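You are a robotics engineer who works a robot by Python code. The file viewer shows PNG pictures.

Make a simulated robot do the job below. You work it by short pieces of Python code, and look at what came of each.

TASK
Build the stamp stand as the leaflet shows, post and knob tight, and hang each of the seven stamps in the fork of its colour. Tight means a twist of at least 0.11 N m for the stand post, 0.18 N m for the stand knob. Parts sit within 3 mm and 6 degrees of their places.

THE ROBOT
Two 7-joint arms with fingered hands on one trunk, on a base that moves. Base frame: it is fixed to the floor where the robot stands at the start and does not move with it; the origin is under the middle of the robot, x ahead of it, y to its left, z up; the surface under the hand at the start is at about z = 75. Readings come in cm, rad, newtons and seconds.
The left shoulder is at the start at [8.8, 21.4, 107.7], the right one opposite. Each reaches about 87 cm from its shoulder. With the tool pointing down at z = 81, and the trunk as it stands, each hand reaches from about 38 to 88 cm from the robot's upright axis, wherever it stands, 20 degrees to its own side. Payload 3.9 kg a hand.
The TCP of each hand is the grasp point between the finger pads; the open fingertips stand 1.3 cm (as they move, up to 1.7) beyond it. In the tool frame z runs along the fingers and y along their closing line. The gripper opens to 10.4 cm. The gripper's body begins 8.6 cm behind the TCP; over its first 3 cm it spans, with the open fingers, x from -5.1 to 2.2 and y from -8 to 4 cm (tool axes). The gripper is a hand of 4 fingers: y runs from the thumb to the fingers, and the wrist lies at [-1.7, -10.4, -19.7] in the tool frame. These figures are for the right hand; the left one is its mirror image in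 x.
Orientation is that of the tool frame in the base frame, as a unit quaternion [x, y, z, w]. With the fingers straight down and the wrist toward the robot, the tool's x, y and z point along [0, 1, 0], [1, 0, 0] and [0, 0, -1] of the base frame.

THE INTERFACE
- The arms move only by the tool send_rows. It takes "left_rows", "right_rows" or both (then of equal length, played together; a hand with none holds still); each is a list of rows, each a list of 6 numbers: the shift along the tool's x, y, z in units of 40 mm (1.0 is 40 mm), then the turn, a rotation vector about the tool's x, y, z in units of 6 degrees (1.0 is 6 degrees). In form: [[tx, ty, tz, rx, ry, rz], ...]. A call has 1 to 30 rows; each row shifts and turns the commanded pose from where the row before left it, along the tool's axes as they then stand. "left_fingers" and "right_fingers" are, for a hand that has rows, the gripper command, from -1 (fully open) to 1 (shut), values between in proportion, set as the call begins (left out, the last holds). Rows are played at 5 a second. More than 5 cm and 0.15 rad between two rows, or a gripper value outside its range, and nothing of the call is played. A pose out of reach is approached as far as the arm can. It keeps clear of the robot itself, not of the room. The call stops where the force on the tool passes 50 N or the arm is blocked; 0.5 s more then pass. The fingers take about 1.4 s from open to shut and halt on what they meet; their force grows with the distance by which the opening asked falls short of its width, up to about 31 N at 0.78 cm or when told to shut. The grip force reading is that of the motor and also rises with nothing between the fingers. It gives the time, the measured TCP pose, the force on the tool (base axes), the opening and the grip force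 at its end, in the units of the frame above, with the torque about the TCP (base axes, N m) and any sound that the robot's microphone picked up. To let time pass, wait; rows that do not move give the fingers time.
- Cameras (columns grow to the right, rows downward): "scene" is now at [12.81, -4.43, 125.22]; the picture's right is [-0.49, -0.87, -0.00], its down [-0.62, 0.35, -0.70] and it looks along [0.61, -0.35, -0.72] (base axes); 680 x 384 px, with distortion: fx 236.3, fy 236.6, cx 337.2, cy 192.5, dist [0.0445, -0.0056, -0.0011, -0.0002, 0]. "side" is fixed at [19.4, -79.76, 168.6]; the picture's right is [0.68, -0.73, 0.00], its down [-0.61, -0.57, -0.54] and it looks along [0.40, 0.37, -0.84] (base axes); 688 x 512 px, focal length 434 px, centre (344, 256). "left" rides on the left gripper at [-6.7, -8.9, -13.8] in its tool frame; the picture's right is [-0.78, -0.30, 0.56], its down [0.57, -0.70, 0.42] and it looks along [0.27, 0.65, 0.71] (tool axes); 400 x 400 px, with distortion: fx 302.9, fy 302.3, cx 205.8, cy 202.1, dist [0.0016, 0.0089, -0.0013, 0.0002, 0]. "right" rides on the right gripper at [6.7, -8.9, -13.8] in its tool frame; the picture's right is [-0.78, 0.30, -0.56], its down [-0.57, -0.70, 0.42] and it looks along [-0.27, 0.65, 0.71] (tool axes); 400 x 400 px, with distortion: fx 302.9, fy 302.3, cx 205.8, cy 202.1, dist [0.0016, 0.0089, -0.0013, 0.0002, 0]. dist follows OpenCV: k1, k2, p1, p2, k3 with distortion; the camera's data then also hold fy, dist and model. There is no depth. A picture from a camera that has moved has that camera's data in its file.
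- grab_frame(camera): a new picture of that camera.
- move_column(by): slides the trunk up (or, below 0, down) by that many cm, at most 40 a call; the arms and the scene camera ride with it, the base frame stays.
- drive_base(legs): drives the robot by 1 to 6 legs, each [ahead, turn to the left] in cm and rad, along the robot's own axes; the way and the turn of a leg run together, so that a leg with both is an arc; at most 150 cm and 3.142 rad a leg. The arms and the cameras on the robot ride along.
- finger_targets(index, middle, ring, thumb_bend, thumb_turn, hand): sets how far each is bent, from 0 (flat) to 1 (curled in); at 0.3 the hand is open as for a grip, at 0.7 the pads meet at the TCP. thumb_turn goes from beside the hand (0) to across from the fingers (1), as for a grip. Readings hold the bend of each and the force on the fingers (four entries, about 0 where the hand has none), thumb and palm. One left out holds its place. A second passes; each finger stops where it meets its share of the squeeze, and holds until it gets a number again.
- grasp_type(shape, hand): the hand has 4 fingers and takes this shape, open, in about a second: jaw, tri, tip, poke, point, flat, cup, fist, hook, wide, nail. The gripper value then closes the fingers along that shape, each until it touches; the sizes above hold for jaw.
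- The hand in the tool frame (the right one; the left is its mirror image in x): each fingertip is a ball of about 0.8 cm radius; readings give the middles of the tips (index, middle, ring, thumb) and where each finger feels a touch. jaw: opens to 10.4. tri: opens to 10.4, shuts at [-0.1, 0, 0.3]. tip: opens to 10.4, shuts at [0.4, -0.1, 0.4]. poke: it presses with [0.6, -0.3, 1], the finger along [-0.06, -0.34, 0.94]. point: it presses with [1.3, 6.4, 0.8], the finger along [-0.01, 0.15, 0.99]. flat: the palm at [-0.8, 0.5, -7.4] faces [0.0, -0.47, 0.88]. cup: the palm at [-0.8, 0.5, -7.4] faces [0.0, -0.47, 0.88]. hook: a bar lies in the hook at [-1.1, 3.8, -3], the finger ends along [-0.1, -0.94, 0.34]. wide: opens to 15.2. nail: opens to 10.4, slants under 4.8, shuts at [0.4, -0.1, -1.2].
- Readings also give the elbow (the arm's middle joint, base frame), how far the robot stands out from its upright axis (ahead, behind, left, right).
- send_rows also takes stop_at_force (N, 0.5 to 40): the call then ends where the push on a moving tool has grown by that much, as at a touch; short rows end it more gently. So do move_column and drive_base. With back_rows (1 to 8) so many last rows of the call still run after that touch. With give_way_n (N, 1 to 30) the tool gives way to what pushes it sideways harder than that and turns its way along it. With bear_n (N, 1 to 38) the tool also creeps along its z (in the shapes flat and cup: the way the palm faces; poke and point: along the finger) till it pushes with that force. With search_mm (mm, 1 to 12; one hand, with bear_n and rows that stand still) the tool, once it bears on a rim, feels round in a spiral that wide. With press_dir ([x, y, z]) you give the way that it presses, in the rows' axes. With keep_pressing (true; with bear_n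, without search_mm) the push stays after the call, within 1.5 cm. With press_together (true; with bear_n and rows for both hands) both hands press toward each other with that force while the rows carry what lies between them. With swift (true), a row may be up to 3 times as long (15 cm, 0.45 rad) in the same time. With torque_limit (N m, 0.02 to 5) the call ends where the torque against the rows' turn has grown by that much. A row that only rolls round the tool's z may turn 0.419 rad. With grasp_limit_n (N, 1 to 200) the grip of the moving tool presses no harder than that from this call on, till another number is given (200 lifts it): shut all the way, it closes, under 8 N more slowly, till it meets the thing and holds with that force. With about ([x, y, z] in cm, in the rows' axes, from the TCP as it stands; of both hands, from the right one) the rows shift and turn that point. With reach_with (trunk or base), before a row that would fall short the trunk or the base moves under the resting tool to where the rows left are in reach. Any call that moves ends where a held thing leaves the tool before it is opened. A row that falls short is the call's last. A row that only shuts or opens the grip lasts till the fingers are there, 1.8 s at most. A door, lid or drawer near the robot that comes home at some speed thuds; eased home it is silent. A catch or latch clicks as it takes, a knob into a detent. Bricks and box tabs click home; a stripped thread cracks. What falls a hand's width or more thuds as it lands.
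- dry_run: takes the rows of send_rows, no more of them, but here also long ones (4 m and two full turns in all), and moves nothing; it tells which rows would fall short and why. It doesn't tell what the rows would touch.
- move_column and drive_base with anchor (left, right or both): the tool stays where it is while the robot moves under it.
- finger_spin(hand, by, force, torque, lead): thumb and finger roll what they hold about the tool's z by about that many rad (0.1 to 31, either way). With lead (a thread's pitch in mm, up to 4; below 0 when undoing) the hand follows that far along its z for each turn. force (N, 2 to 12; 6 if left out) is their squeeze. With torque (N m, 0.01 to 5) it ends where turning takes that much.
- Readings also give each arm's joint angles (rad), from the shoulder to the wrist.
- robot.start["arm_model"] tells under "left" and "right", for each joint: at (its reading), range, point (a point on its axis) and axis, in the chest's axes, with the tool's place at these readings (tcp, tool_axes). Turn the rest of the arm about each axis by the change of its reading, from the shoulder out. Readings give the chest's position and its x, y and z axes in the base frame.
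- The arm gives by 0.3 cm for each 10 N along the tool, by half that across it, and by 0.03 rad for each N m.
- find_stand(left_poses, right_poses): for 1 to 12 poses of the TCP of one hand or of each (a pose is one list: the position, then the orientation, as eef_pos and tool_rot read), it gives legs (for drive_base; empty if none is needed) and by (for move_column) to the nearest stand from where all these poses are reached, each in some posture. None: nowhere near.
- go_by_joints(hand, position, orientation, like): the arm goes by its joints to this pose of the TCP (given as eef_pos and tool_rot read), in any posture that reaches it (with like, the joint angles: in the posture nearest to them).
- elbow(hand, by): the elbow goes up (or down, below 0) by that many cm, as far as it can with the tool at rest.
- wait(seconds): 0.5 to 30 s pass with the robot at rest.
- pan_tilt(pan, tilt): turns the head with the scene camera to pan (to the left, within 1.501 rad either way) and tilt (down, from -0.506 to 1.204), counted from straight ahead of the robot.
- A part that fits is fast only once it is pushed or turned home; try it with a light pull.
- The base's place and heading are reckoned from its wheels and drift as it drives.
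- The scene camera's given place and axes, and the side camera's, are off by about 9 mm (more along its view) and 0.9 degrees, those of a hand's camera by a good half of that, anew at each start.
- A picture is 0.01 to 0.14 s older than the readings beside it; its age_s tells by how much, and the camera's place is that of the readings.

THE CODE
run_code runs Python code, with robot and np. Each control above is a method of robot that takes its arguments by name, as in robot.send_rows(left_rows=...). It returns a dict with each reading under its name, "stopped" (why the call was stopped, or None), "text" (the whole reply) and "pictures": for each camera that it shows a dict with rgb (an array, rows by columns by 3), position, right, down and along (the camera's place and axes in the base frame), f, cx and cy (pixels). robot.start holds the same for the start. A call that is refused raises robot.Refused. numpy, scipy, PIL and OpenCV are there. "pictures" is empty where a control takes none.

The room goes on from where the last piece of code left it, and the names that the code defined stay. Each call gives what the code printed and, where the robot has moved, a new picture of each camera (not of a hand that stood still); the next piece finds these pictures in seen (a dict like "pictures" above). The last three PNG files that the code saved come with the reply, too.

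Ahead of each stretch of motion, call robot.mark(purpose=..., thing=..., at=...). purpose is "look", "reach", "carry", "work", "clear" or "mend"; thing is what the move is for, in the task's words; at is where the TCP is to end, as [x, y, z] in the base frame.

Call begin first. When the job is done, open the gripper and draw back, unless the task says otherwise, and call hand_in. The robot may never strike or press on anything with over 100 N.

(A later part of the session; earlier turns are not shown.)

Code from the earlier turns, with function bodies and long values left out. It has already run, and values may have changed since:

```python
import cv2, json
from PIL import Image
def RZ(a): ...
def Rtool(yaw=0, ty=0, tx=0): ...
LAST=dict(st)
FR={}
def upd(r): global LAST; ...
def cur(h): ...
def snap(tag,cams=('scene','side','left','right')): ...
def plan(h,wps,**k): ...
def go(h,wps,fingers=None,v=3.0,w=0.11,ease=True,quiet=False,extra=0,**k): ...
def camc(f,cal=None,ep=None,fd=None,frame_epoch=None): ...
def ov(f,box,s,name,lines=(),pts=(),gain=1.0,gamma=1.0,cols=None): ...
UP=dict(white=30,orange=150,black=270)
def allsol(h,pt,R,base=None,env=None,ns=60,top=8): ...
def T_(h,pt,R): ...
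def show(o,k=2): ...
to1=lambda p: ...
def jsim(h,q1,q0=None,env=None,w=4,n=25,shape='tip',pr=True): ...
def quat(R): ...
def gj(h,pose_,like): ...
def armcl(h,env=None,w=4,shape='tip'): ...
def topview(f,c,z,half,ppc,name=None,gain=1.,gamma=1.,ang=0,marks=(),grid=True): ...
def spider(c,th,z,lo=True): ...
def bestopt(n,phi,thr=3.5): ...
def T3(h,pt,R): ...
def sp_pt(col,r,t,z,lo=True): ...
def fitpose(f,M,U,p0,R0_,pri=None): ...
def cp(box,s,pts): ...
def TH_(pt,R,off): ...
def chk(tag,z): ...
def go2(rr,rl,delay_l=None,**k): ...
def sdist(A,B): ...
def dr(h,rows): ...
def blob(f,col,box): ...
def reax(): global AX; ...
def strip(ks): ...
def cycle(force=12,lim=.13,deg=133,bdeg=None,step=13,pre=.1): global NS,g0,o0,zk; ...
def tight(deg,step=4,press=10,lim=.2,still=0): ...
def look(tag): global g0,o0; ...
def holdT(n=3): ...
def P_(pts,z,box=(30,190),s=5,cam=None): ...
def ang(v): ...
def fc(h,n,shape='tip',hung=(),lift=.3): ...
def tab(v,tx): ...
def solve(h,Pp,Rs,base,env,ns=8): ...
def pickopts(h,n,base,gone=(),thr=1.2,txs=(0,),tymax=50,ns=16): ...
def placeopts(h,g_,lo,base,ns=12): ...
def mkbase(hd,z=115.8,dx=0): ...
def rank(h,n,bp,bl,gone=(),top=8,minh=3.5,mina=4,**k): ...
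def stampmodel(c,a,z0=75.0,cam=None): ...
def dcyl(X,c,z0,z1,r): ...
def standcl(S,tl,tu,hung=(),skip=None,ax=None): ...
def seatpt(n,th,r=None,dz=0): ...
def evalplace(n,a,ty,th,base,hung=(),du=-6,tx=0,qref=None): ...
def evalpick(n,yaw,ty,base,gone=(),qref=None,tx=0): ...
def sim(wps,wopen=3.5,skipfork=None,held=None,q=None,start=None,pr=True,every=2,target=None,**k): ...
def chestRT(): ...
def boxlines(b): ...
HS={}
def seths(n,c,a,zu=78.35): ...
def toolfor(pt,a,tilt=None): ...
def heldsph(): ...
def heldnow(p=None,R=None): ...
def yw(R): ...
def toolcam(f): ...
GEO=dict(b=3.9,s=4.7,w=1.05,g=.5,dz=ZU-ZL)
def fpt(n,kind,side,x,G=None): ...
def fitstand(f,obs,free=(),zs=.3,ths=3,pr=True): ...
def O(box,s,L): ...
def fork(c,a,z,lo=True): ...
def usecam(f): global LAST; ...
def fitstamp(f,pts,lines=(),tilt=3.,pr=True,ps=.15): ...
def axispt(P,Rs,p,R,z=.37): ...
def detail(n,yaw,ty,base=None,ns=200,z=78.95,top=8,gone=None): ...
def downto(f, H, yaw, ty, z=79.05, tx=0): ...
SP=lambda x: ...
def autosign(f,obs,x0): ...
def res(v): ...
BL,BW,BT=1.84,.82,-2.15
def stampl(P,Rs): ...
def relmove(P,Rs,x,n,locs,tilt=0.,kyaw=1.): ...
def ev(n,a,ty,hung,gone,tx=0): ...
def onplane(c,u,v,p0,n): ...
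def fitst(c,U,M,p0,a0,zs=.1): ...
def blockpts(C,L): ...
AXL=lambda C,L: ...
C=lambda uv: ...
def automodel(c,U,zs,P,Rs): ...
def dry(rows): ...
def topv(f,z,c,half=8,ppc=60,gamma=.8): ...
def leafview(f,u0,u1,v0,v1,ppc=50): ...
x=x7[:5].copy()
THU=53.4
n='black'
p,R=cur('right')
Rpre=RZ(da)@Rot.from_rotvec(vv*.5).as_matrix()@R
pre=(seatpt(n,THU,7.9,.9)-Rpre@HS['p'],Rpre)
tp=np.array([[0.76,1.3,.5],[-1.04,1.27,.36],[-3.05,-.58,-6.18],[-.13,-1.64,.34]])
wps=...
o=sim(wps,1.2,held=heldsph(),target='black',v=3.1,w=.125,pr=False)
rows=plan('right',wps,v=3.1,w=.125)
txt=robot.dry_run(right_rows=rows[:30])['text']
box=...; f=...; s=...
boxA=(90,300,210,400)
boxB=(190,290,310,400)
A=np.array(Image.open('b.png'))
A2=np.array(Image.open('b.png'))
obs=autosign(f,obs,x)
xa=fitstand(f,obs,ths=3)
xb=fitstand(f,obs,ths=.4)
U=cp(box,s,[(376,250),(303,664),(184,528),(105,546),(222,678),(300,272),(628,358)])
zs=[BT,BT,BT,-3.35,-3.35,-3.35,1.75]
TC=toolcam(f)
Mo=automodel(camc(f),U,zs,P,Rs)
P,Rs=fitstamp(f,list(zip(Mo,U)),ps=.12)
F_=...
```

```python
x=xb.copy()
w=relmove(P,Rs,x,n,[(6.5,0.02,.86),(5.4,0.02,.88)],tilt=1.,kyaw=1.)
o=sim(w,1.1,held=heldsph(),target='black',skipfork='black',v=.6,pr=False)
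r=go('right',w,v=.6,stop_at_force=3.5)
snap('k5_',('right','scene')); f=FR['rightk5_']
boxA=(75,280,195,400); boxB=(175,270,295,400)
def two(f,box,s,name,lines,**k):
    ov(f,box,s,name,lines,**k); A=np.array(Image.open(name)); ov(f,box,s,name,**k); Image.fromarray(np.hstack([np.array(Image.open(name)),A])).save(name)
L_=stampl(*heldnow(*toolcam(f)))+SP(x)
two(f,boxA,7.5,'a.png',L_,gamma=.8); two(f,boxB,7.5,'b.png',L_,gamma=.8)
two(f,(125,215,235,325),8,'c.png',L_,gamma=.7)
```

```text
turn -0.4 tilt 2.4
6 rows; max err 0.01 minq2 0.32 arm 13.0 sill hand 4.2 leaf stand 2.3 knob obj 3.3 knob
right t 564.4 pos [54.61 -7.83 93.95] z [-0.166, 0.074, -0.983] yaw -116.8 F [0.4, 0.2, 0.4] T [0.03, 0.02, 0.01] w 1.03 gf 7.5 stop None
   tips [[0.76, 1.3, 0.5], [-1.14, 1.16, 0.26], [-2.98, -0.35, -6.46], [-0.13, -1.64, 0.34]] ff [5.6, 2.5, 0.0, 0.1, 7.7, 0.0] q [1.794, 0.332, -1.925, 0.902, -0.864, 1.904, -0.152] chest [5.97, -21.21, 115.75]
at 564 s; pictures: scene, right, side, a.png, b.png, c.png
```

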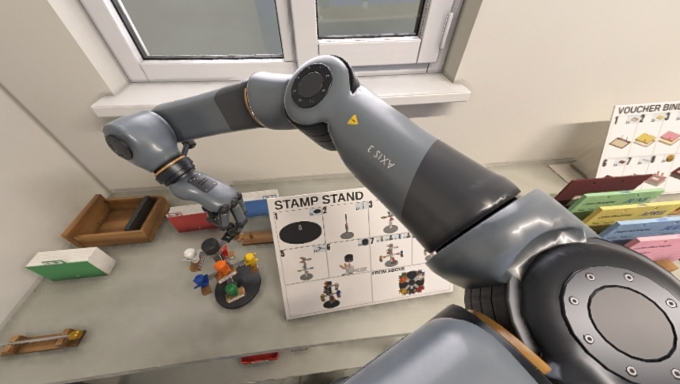

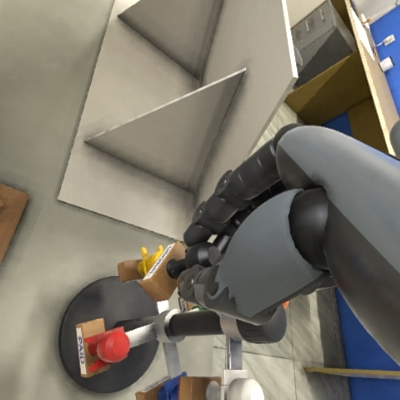

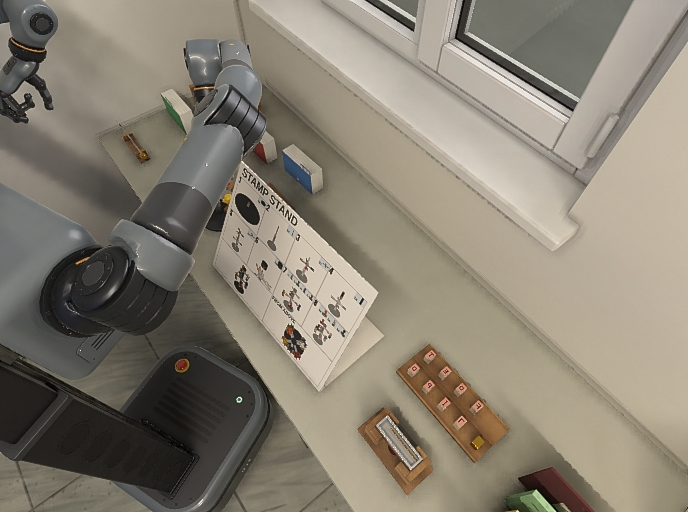

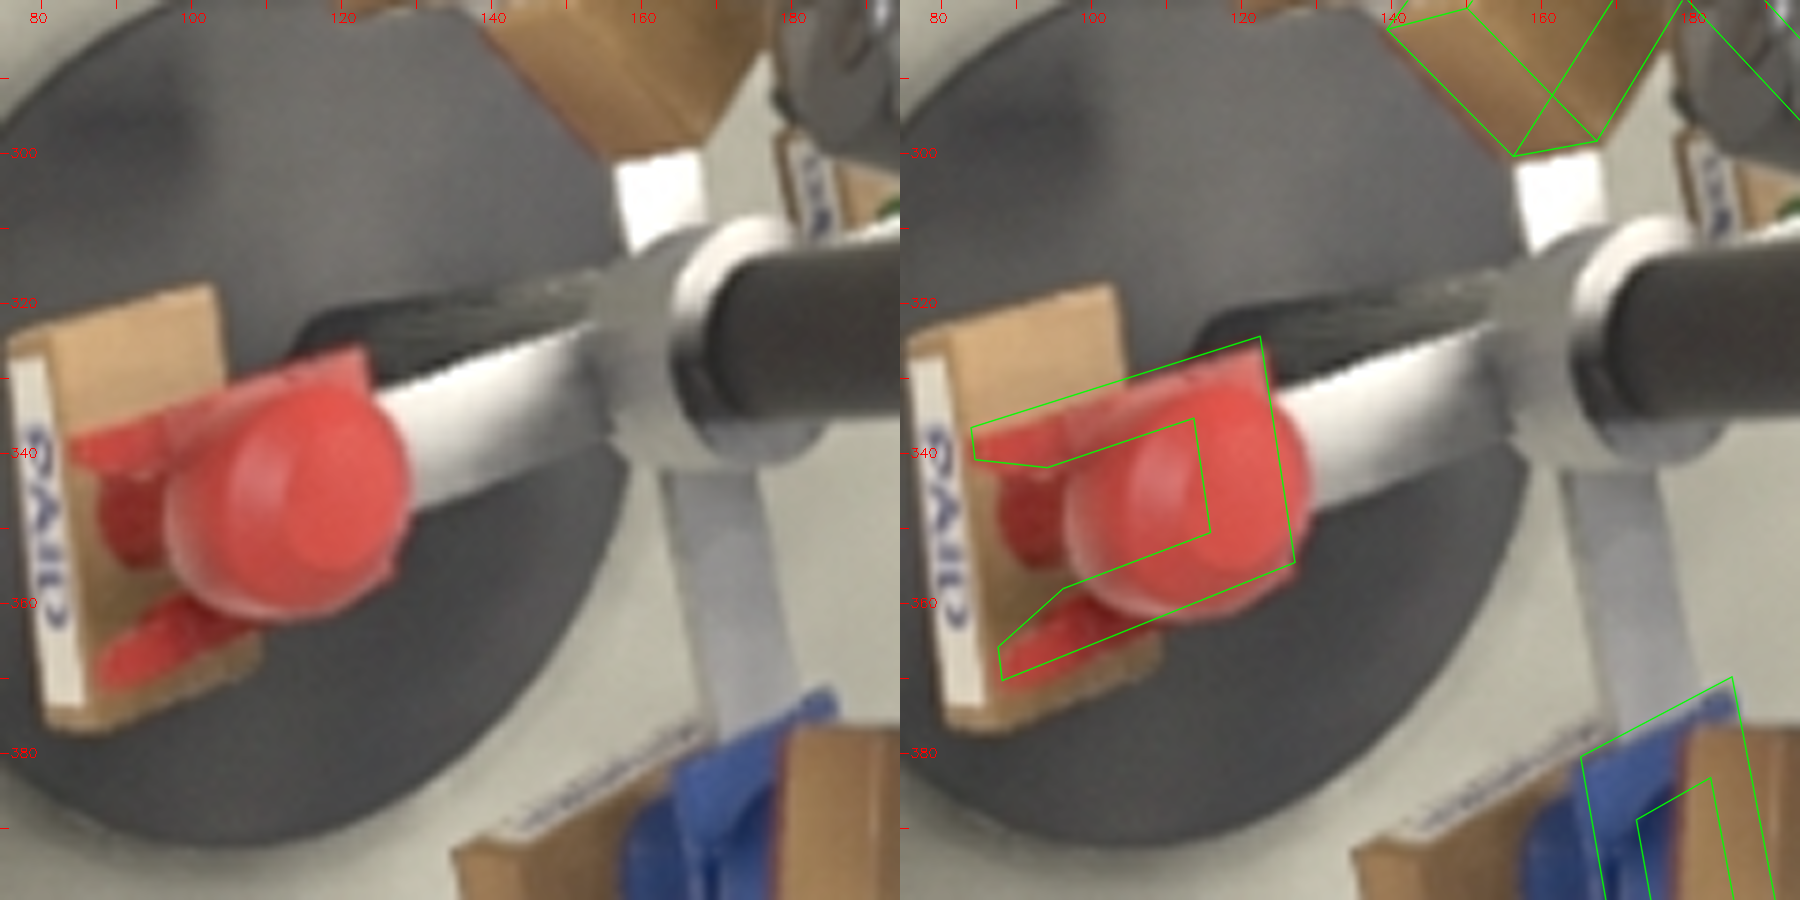

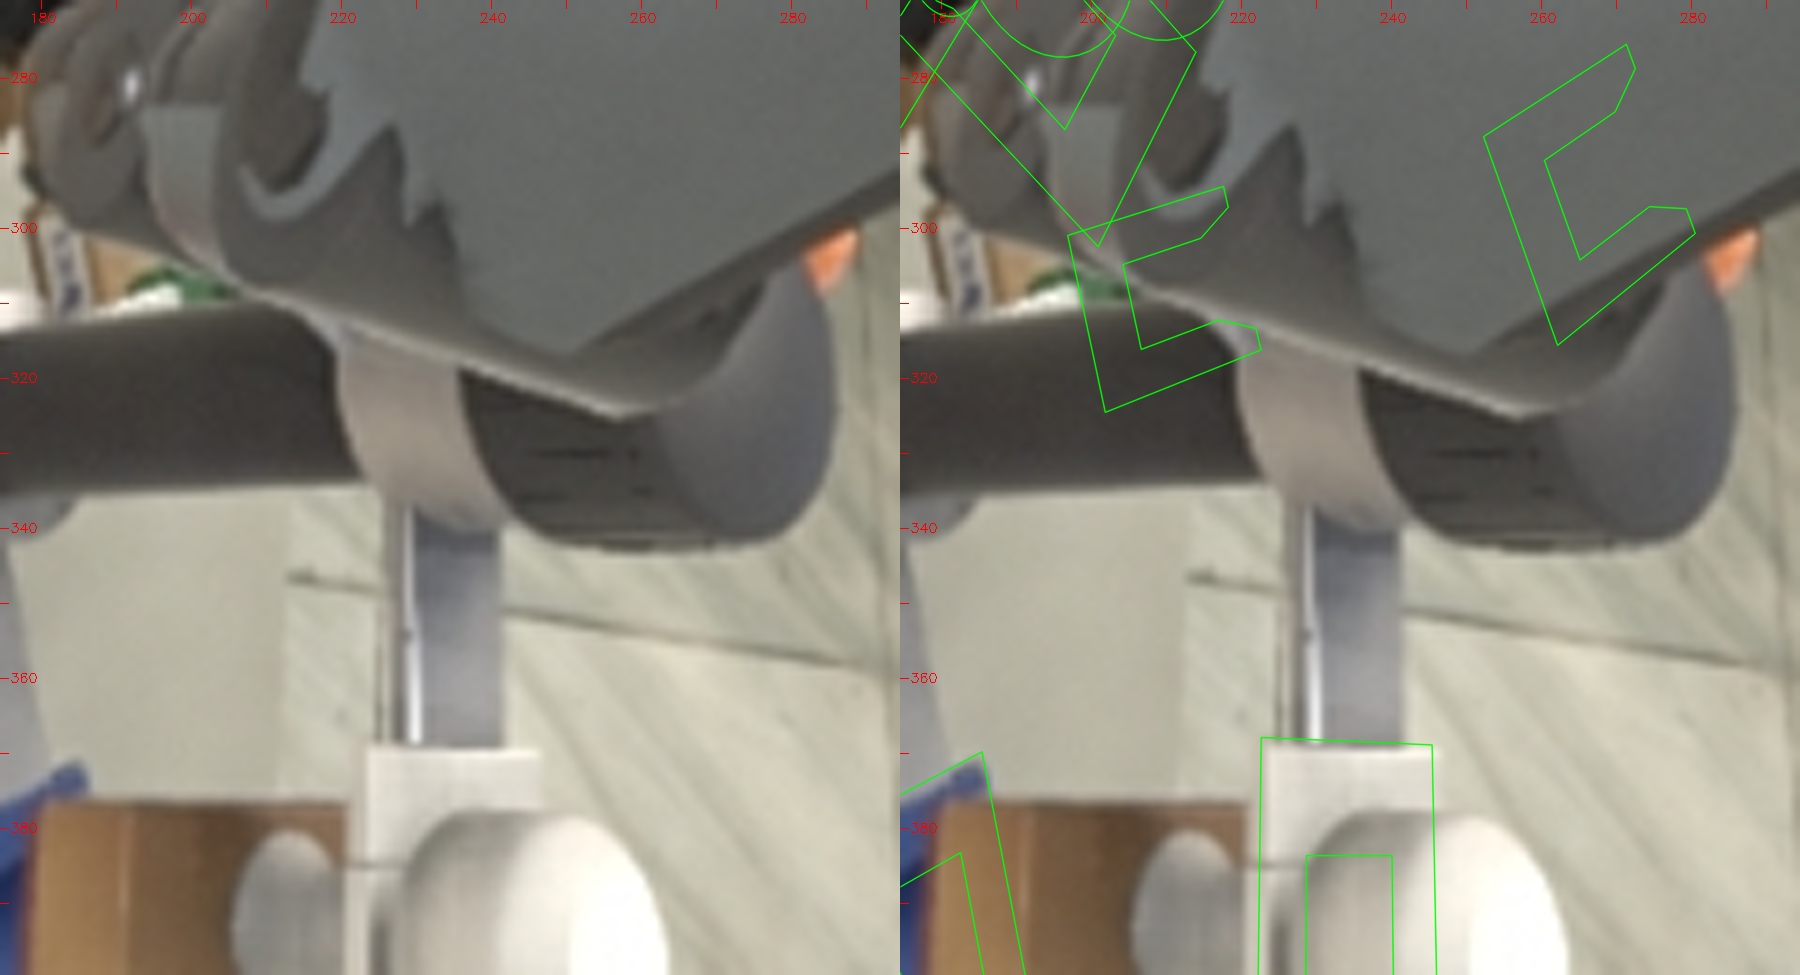

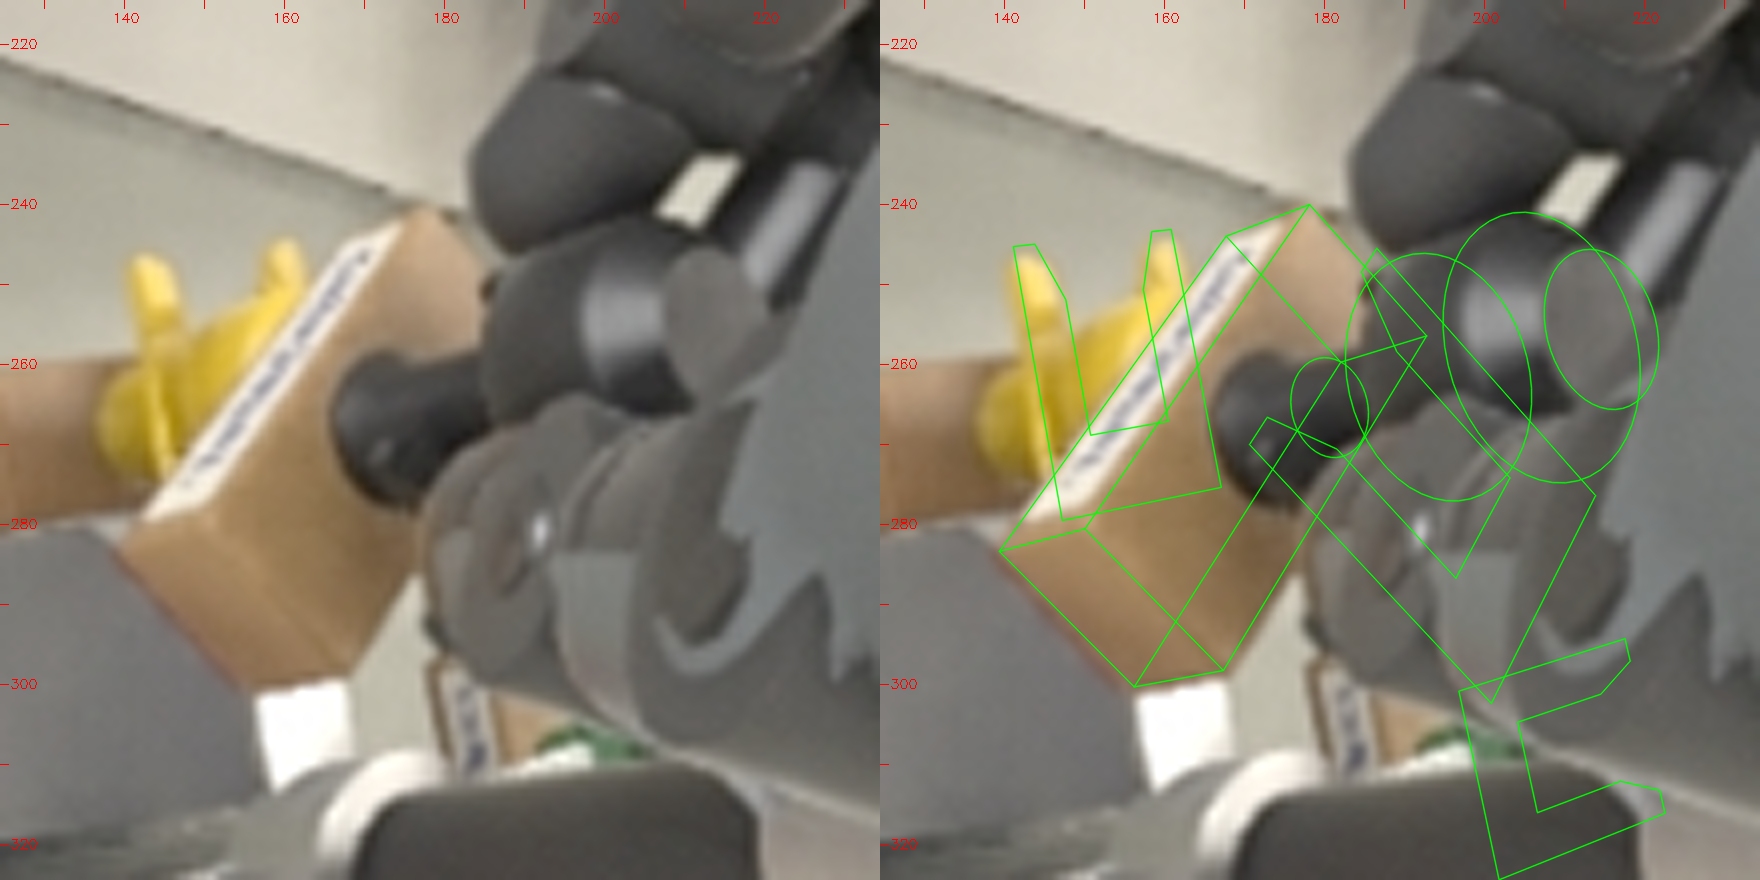

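```python
obs=O(boxA,7.5,[('red','b',1,(362,346)),('red','b',1,(396,573)),('blue','b',1,(833,686)),('blue','b',1,(678,766))])+O(boxB,7.5,[('white','b',1,(367,745)),('white','b',1,(541,751)),('white','s',1,(365,864))])
obs=autosign(f,obs,x); xa=fitstand(f,obs,ths=3); xb=fitstand(f,obs,ths=.4)
TC=toolcam(f); P,Rs=heldnow(*TC)
for xx in (xa,xb):
    F_=RZ(xx[4]+UP[n]).T; c0=np.r_[xx[:2],xx[2]+GEO['dz']]
    print('head',(F_@(P-c0)).round(2),'axis',(F_@Rs[:,2]).round(3),'long',(F_@Rs[:,0]).round(3))
print(TC[0],cur('right')[0])
two(f,(160,235,215,290),16,'c.png',stampl(P,Rs)+SP(xb),gamma=.55)
```

```text
x [50.26 -4.37 84.74 59.6  53.75] sd [0.08 0.02 0.1  0.33 0.7 ] res [-0.1 -0.4 -0.  -0.4  0.1 -0.3  0.6 -0.2 -0.1  0.4 -0.5  0.2  0.1  0.4]
x [50.27 -4.37 84.76 59.51 53.48] sd [0.07 0.02 0.08 0.26 0.35] res [-0.1 -0.5 -0.  -0.4  0.2 -0.2  0.6 -0.2 -0.1  0.4 -0.5  0.4  0.   0.4]
head [ 5.39 -0.09  0.87] axis [0. 0. 1.] long [ 0.01  1.   -0.  ]
head [ 5.39 -0.07  0.85] axis [0. 0. 1.] long [ 0.  1. -0.]
[54.66 -7.73 94.11] [54.61 -7.83 93.95]
at 564 s; pictures: c.png
```

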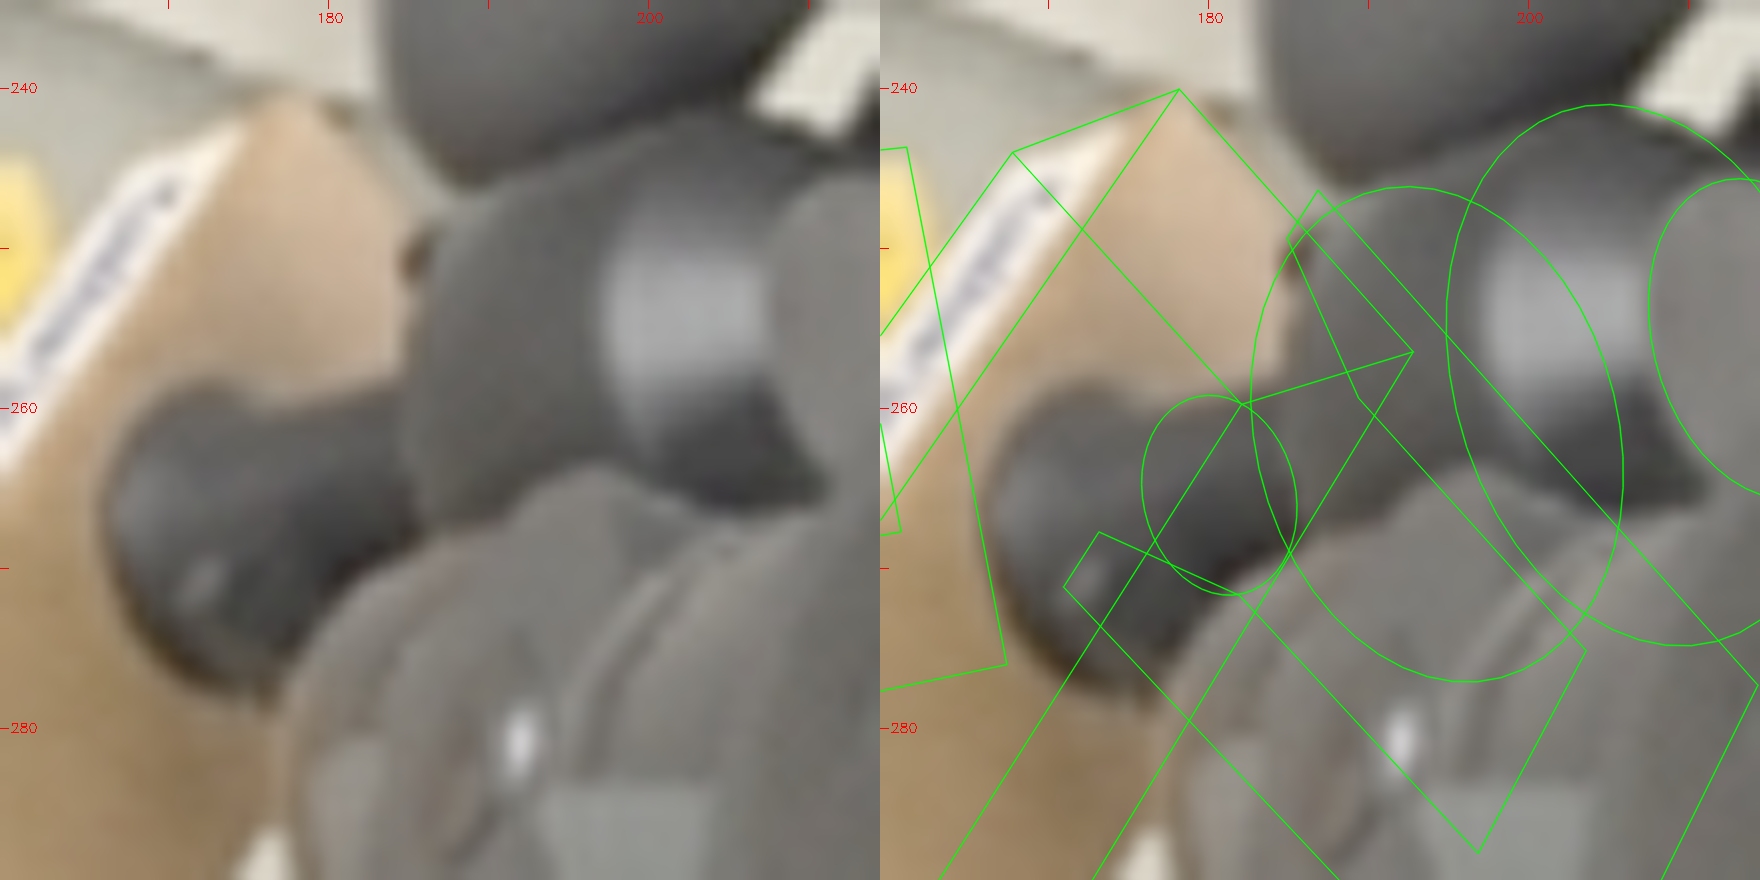

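```python
x=xb.copy()
def swing(x,th,loc):
    xx=x.copy(); xx[4]+=th
    return relmove(P,Rs,xx,n,[loc],tilt=0.,kyaw=1.)[0]
w=[swing(x,.8,(4.95,.07,.87)),swing(x,3.,(4.5,.1,.87))]
o=sim(w,1.1,held=heldsph(),target='black',skipfork='black',v=.35,pr=False)
r=go('right',w,v=.35,stop_at_force=3.)
snap('k6_',('right','scene')); f=FR['rightk6_']
boxA=(68,275,188,395); boxB=(170,280,290,400)
L_=stampl(*heldnow(*toolcam(f)))+SP(x)
two(f,boxA,7.5,'a.png',L_,gamma=.8); two(f,boxB,7.5,'b.png',L_,gamma=.8)
two(f,(125,215,235,325),8,'c.png',L_,gamma=.7)
```

```text
turn 1.0 tilt 0.2
turn 3.2 tilt 0.2
5 rows; max err 0.00 minq2 0.29 arm 13.1 leaf hand 4.5 leaf stand 1.6 knob obj 2.3 knob
right t 566.0 pos [54.22 -7.2  94.1 ] z [-0.171, 0.069, -0.983] yaw -114.0 F [-1.1, -1.2, 0.3] T [-0.01, 0.01, -0.01] w 1.04 gf 7.4 stop stopped in row 5 (right hand): the force on the tool changed by as much as was asked; the commanded pose now lies on the row's line, as far along as the tool got
   tips [[0.76, 1.3, 0.5], [-1.07, 1.31, 0.27], [-2.98, -0.35, -6.46], [-0.03, -1.54, 0.34]] ff [6.0, 2.8, 0.2, 0.1, 6.8, 0.0] q [1.801, 0.307, -1.922, 0.895, -0.88, 1.908, -0.182] chest [5.94, -21.24, 115.75]
at 566 s; pictures: scene, right, side, a.png, b.png, c.png
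```

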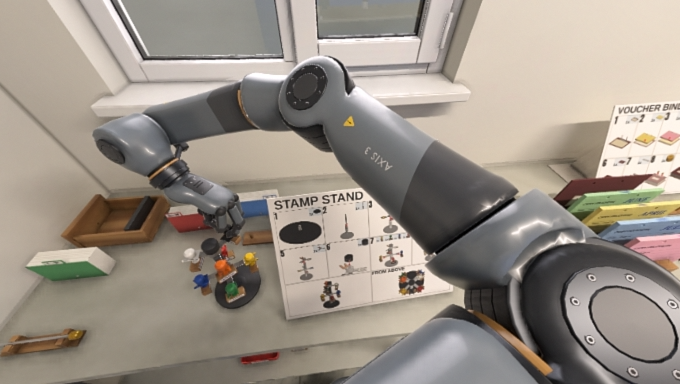

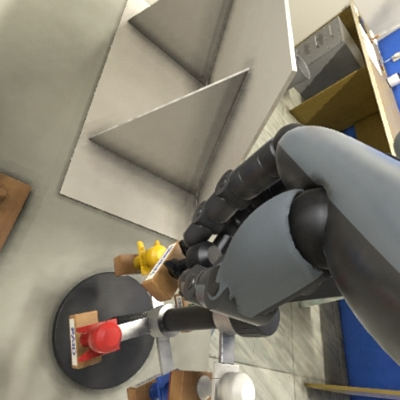

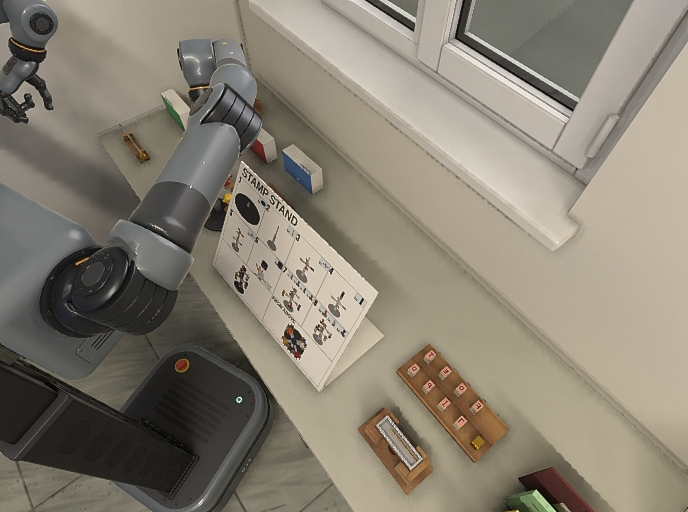

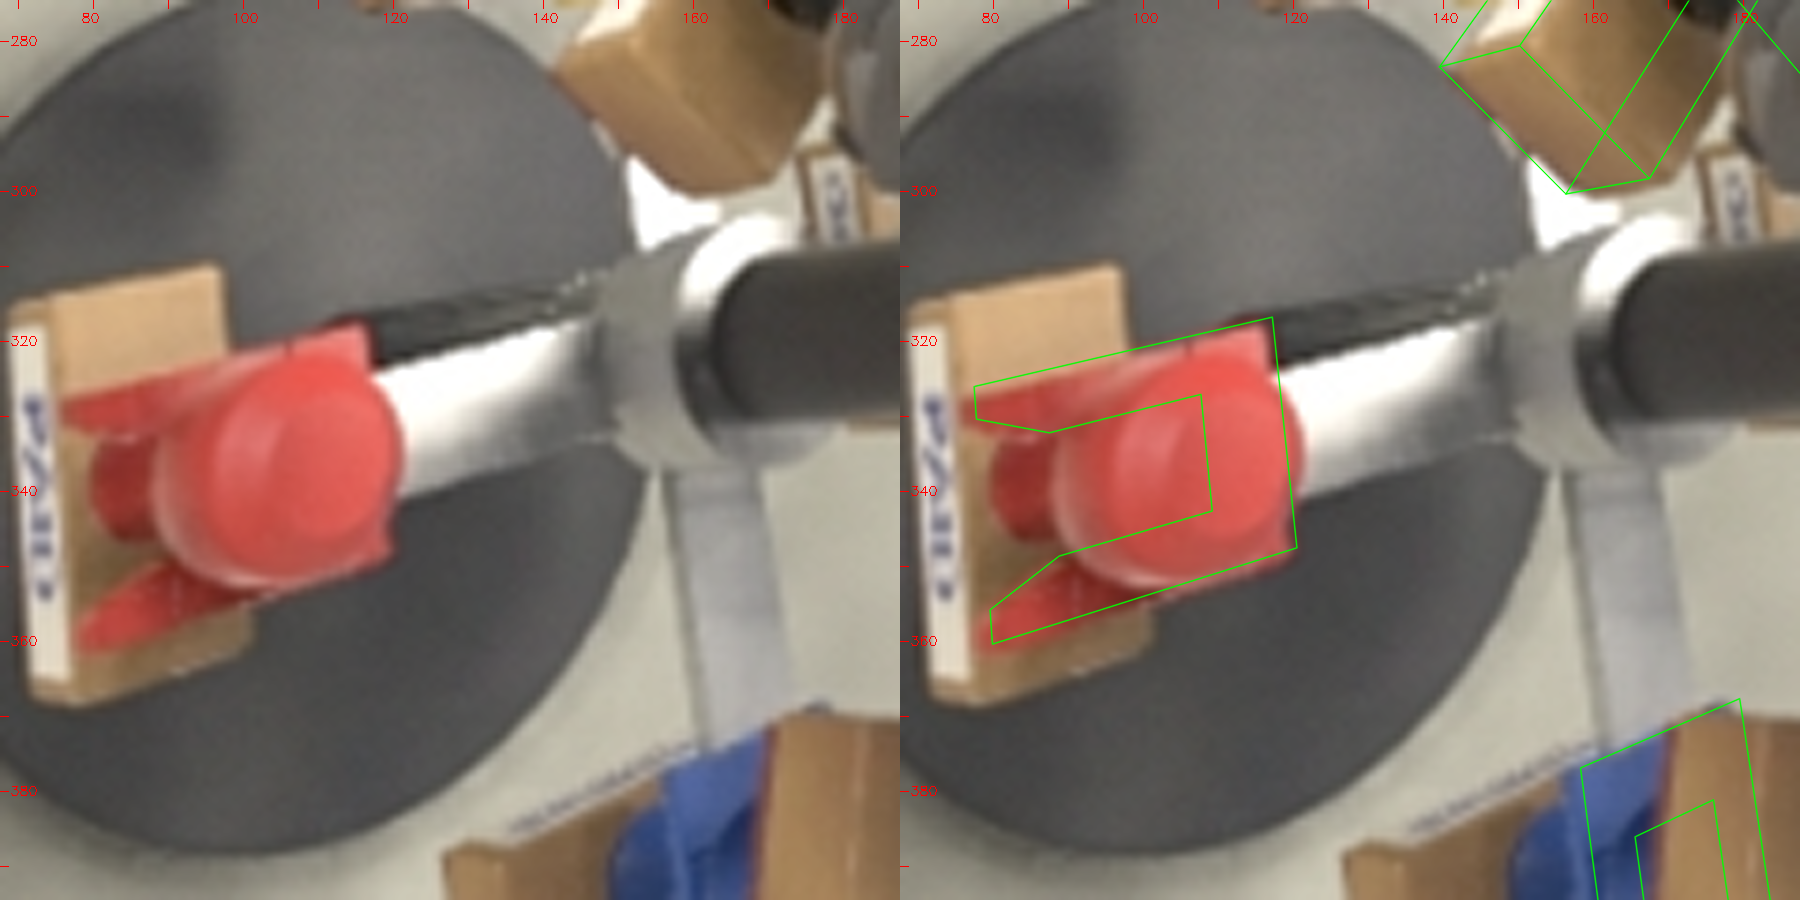

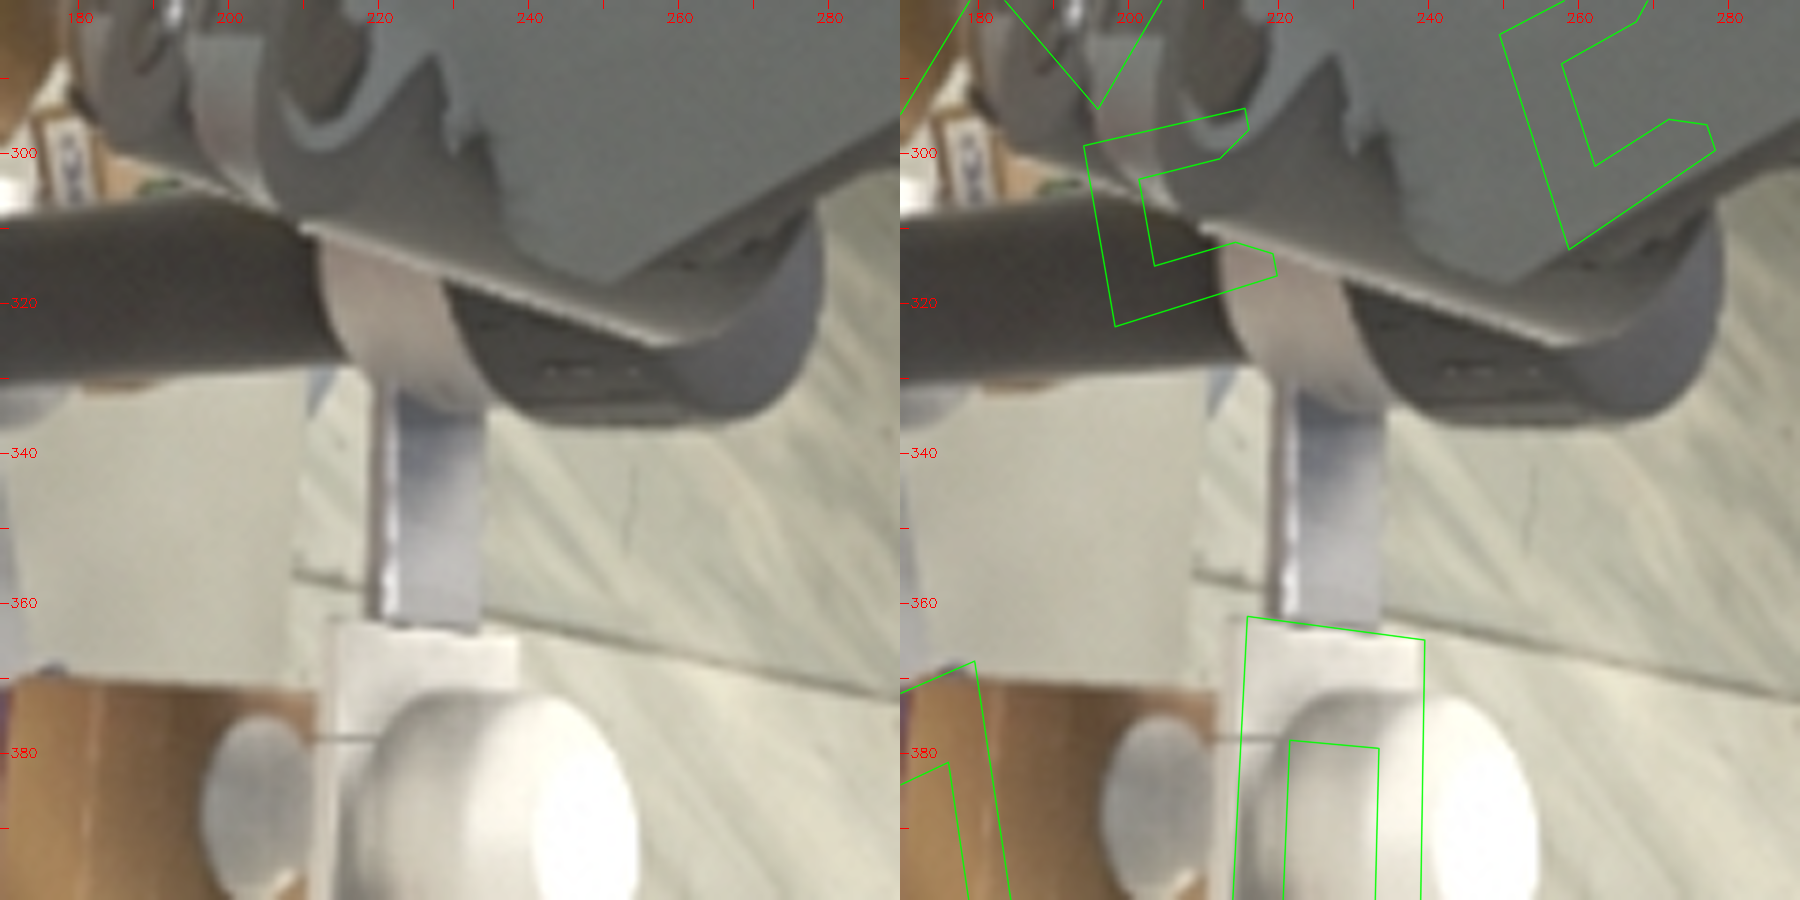

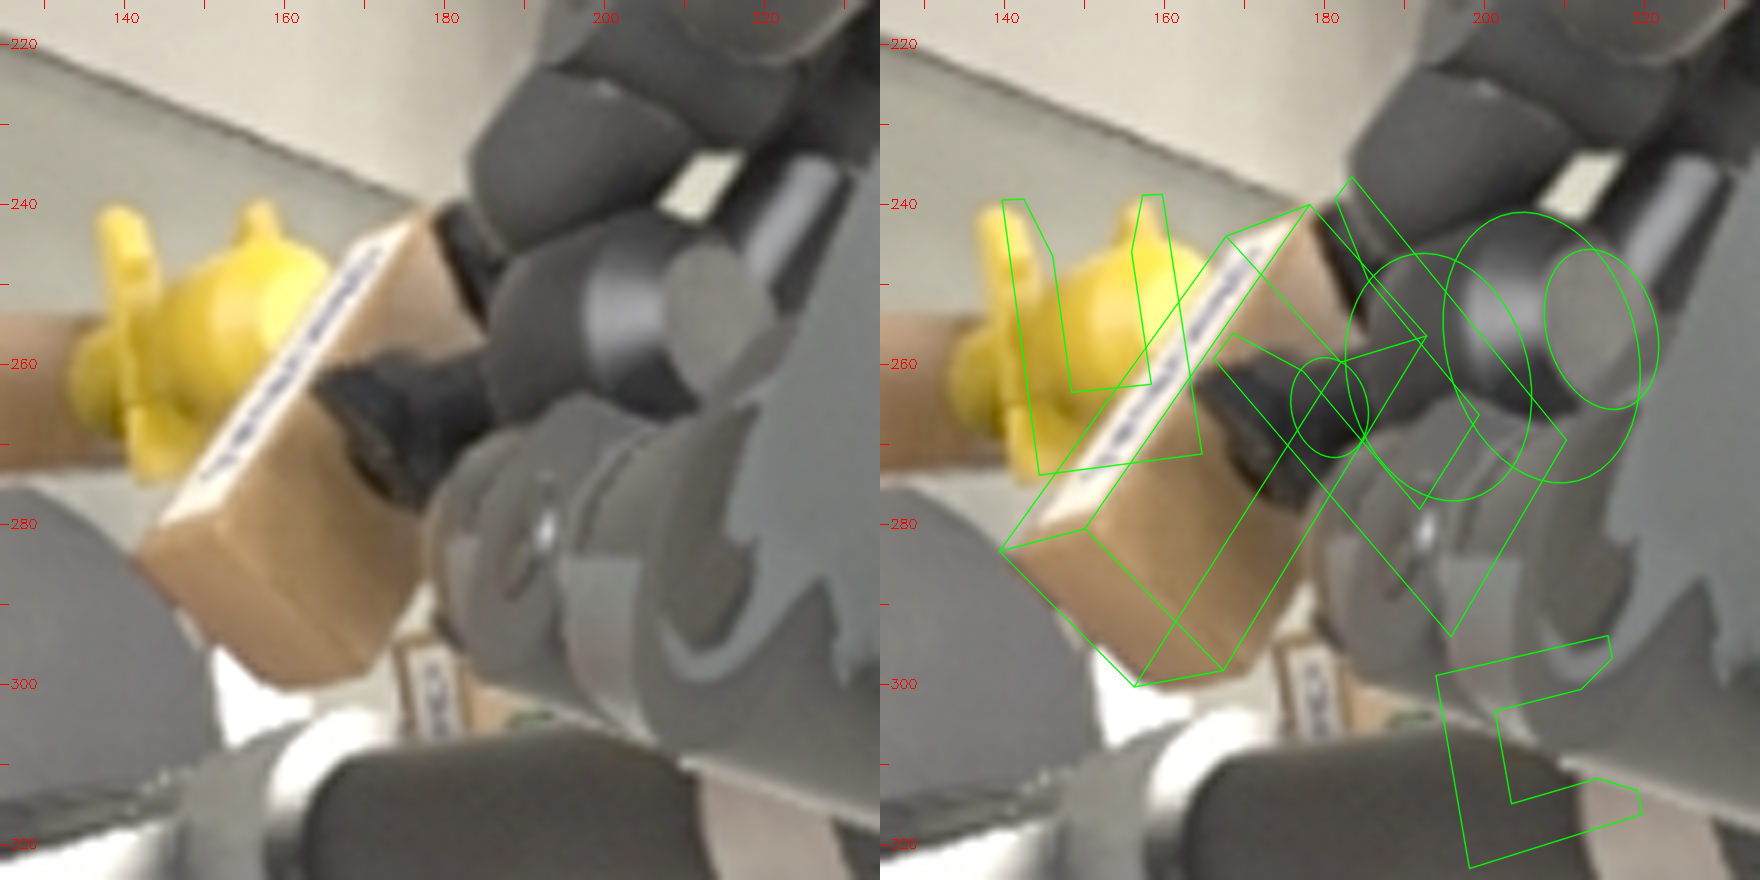

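```python
obs=O(boxA,7.5,[('red','b',1,(365,321)),('red','b',1,(392,553)),('blue','b',1,(828,702)),('blue','b',1,(670,772))])+O(boxB,7.5,[('white','b',1,(336,620)),('white','b',1,(520,637)),('white','s',1,(329,738))])
obs=autosign(f,obs,x); xa=fitstand(f,obs,ths=3)
bx_=(125,215,235,325)
U=cp(bx_,8,[(430,208),(369,676),(208,534),(133,556),(278,692),(354,241),(720,323)]); zs=[BT,BT,BT,-3.35,-3.35,-3.35,1.75]
TC=toolcam(f); P,Rs=heldnow(*TC); Mo=automodel(camc(f),U,zs,P,Rs)
P,Rs=fitstamp(f,list(zip(Mo,U)),ps=.1)
F_=RZ(xa[4]+UP[n]).T; c0=np.r_[xa[:2],xa[2]+GEO['dz']]
print('head',(F_@(P-c0)).round(2),'axis',(F_@Rs[:,2]).round(3),'long',(F_@Rs[:,0]).round(3))
print(TC[0],cur('right')[0],LAST.get('right_force'))
two(f,(155,230,210,285),16,'c.png',stampl(P,Rs)+SP(xa),gamma=.55)
A=[]
for k in ('k4_','k5_','k6_'):
    ov(FR['scene'+k],(175,215,265,310),7,'a.png',gamma=.7); A.append(np.array(Image.open('a.png')))
Image.fromarray(np.hstack(A)).save('a.png')
```

```text
x [50.27 -4.35 84.61 59.5  54.14] sd [0.08 0.01 0.1  0.33 0.68] res [-0.  -0.1 -0.4 -0.4  0.4 -0.2  0.3 -0.4  0.2  0.1 -0.8  0.5  0.4  0.2]
dP [-0.03 -0.03  0.  ] dR [0.8 1.9 1.3] sd [0.05 0.02 0.06] [0.4 0.5 0.5] res [ 1.  -0.6 -2.3 -0.7  1.9  0.8  0.4  1.5 -0.8 -0.   0.  -0.4 -0.1 -0.5]
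head [4.72 0.04 0.94] axis [0.04 0.01 1.  ] long [-0.06  1.   -0.01]
[54.25 -7.15 94.05] [54.22 -7.2  94.1 ] None
at 566 s; pictures: c.png, a.png
```

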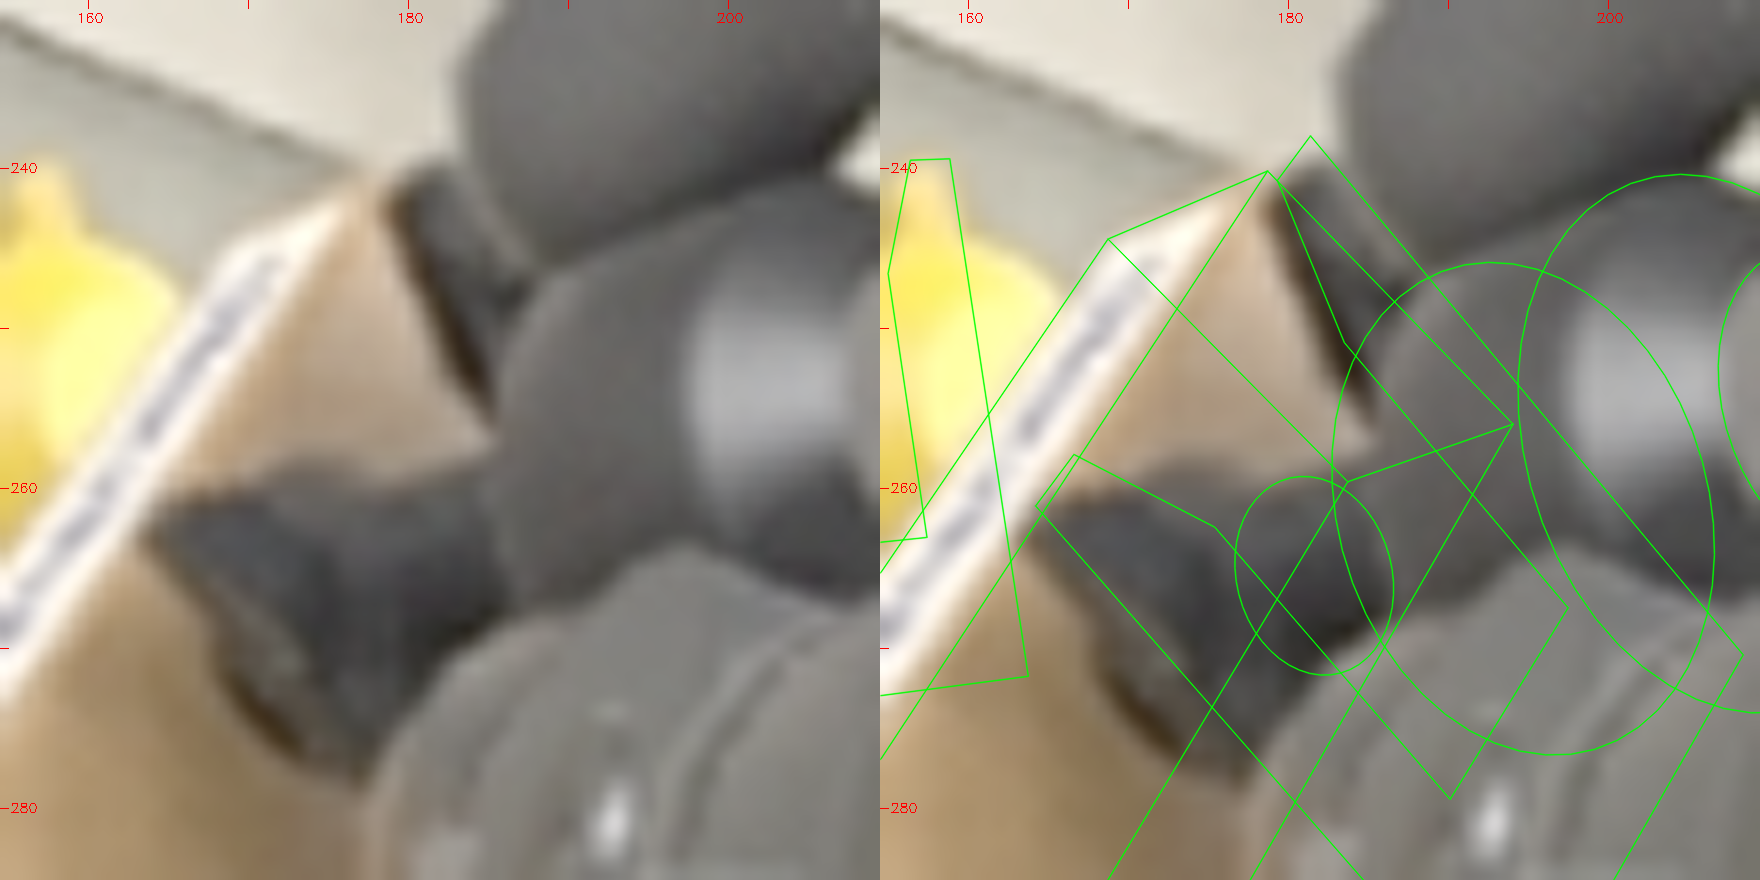

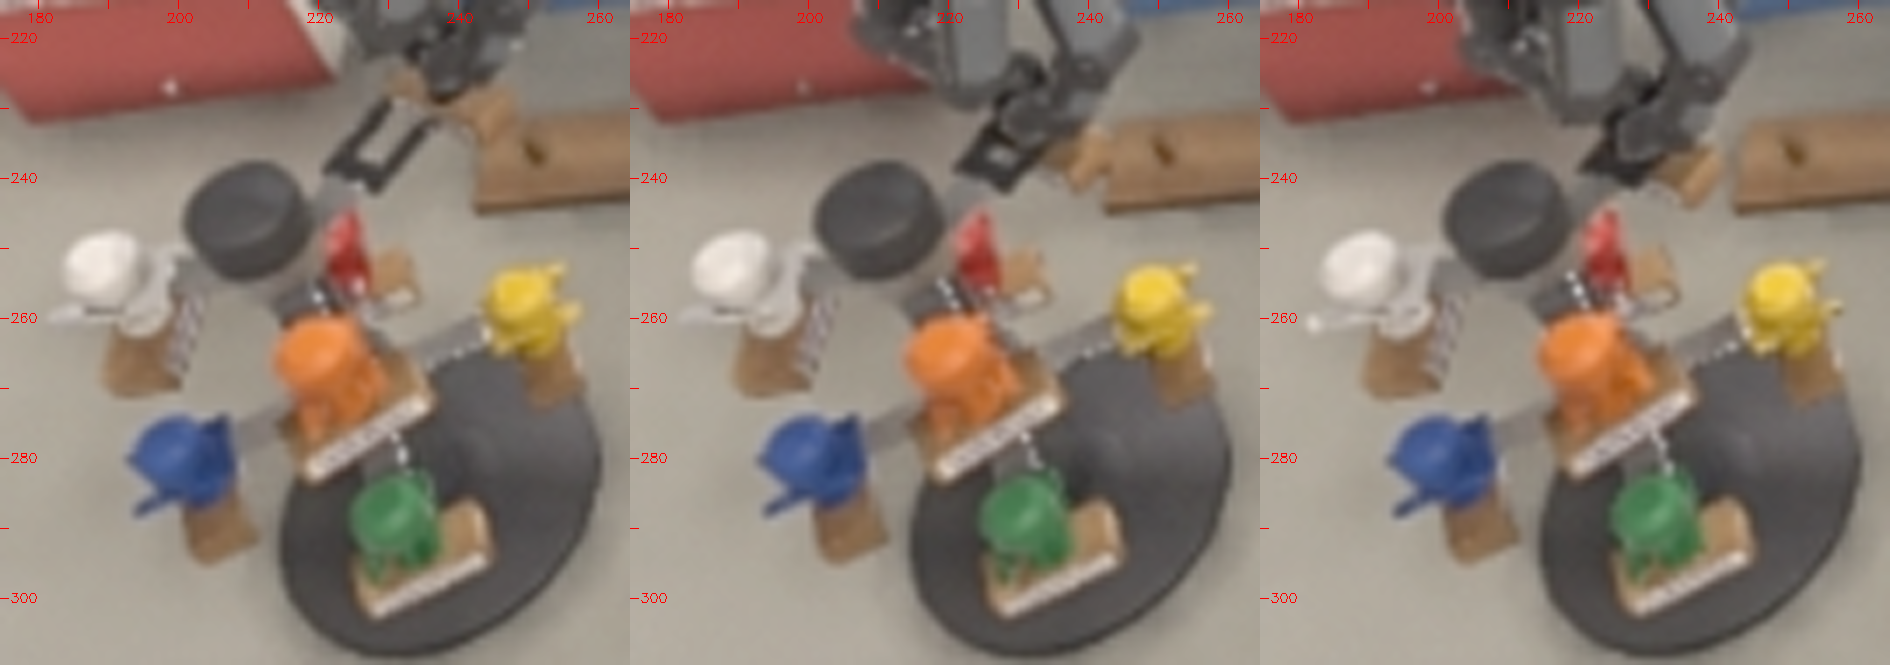

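```python
r=upd(robot.wait(seconds=.6)); print(r['text'][:900])
ks=['rightc1','rightc3','rightd1','rightd3','rightg0','rightg1','rightg2','righth0','leftf1','leftf3','rightf1','righte3']
Image.fromarray(np.vstack([np.hstack([cv2.resize(FR[k]['rgb'],(480,480),interpolation=cv2.INTER_CUBIC) for k in ks[i:i+4]]) for i in (0,4,8)])).save('a.png')
```

```text
time: 566.6
left_eef_pos: [31.14, 31.47, 100.9]
left_tool_rot: [-0.642, 0.767, 0.001, 0.001]
left_ft_force: [-0.6, 0.0, -0.2]
left_mean force: [0.16, 0.29, 0.19]
left_wrist_torque: [-0.02, 0.0, -0.02]
left_grip_width: 4.31
left_grip_force: 0.1
left_shape: tri
left_bend: [0.54, 0.54, 0.95, 0.53, 1.0]
left_finger forces: [0.1, 0.0, 0.0, 0.0, 0.0, 0.0]
left_fingertips: [[-0.87, 2.81, 0.42], [1.11, 2.88, 0.28], [3.04, -0.65, -5.39], [0.14, -2.96, 0.2]]
left_joint angles: [1.922, 1.773, -2.047, 1.737, -1.415, 2.0, -0.244]
left_elbow: [7.5, 29.54, 127.18]
right_eef_pos: [54.23, -7.13, 94.11]
right_tool_rot: [0.974, -0.208, -0.091, -0.016]
right_ft_force: [-0.6, -2.0, -0.1]
right_mean force: [-0.98, -1.71, -0.54]
right_wrist_torque: [-0.07, 0.04, -0.02]
right_grip_width: 1.04
right_grip_force: 8.2
right_shape: tri
right_bend: [0.65, 0.67, 1.0, 0.65, 1.0]
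right_finger forces: [6.5, 2.8, 0.1, 0.1
at 567 s; pictures: scene, side, a.png
```

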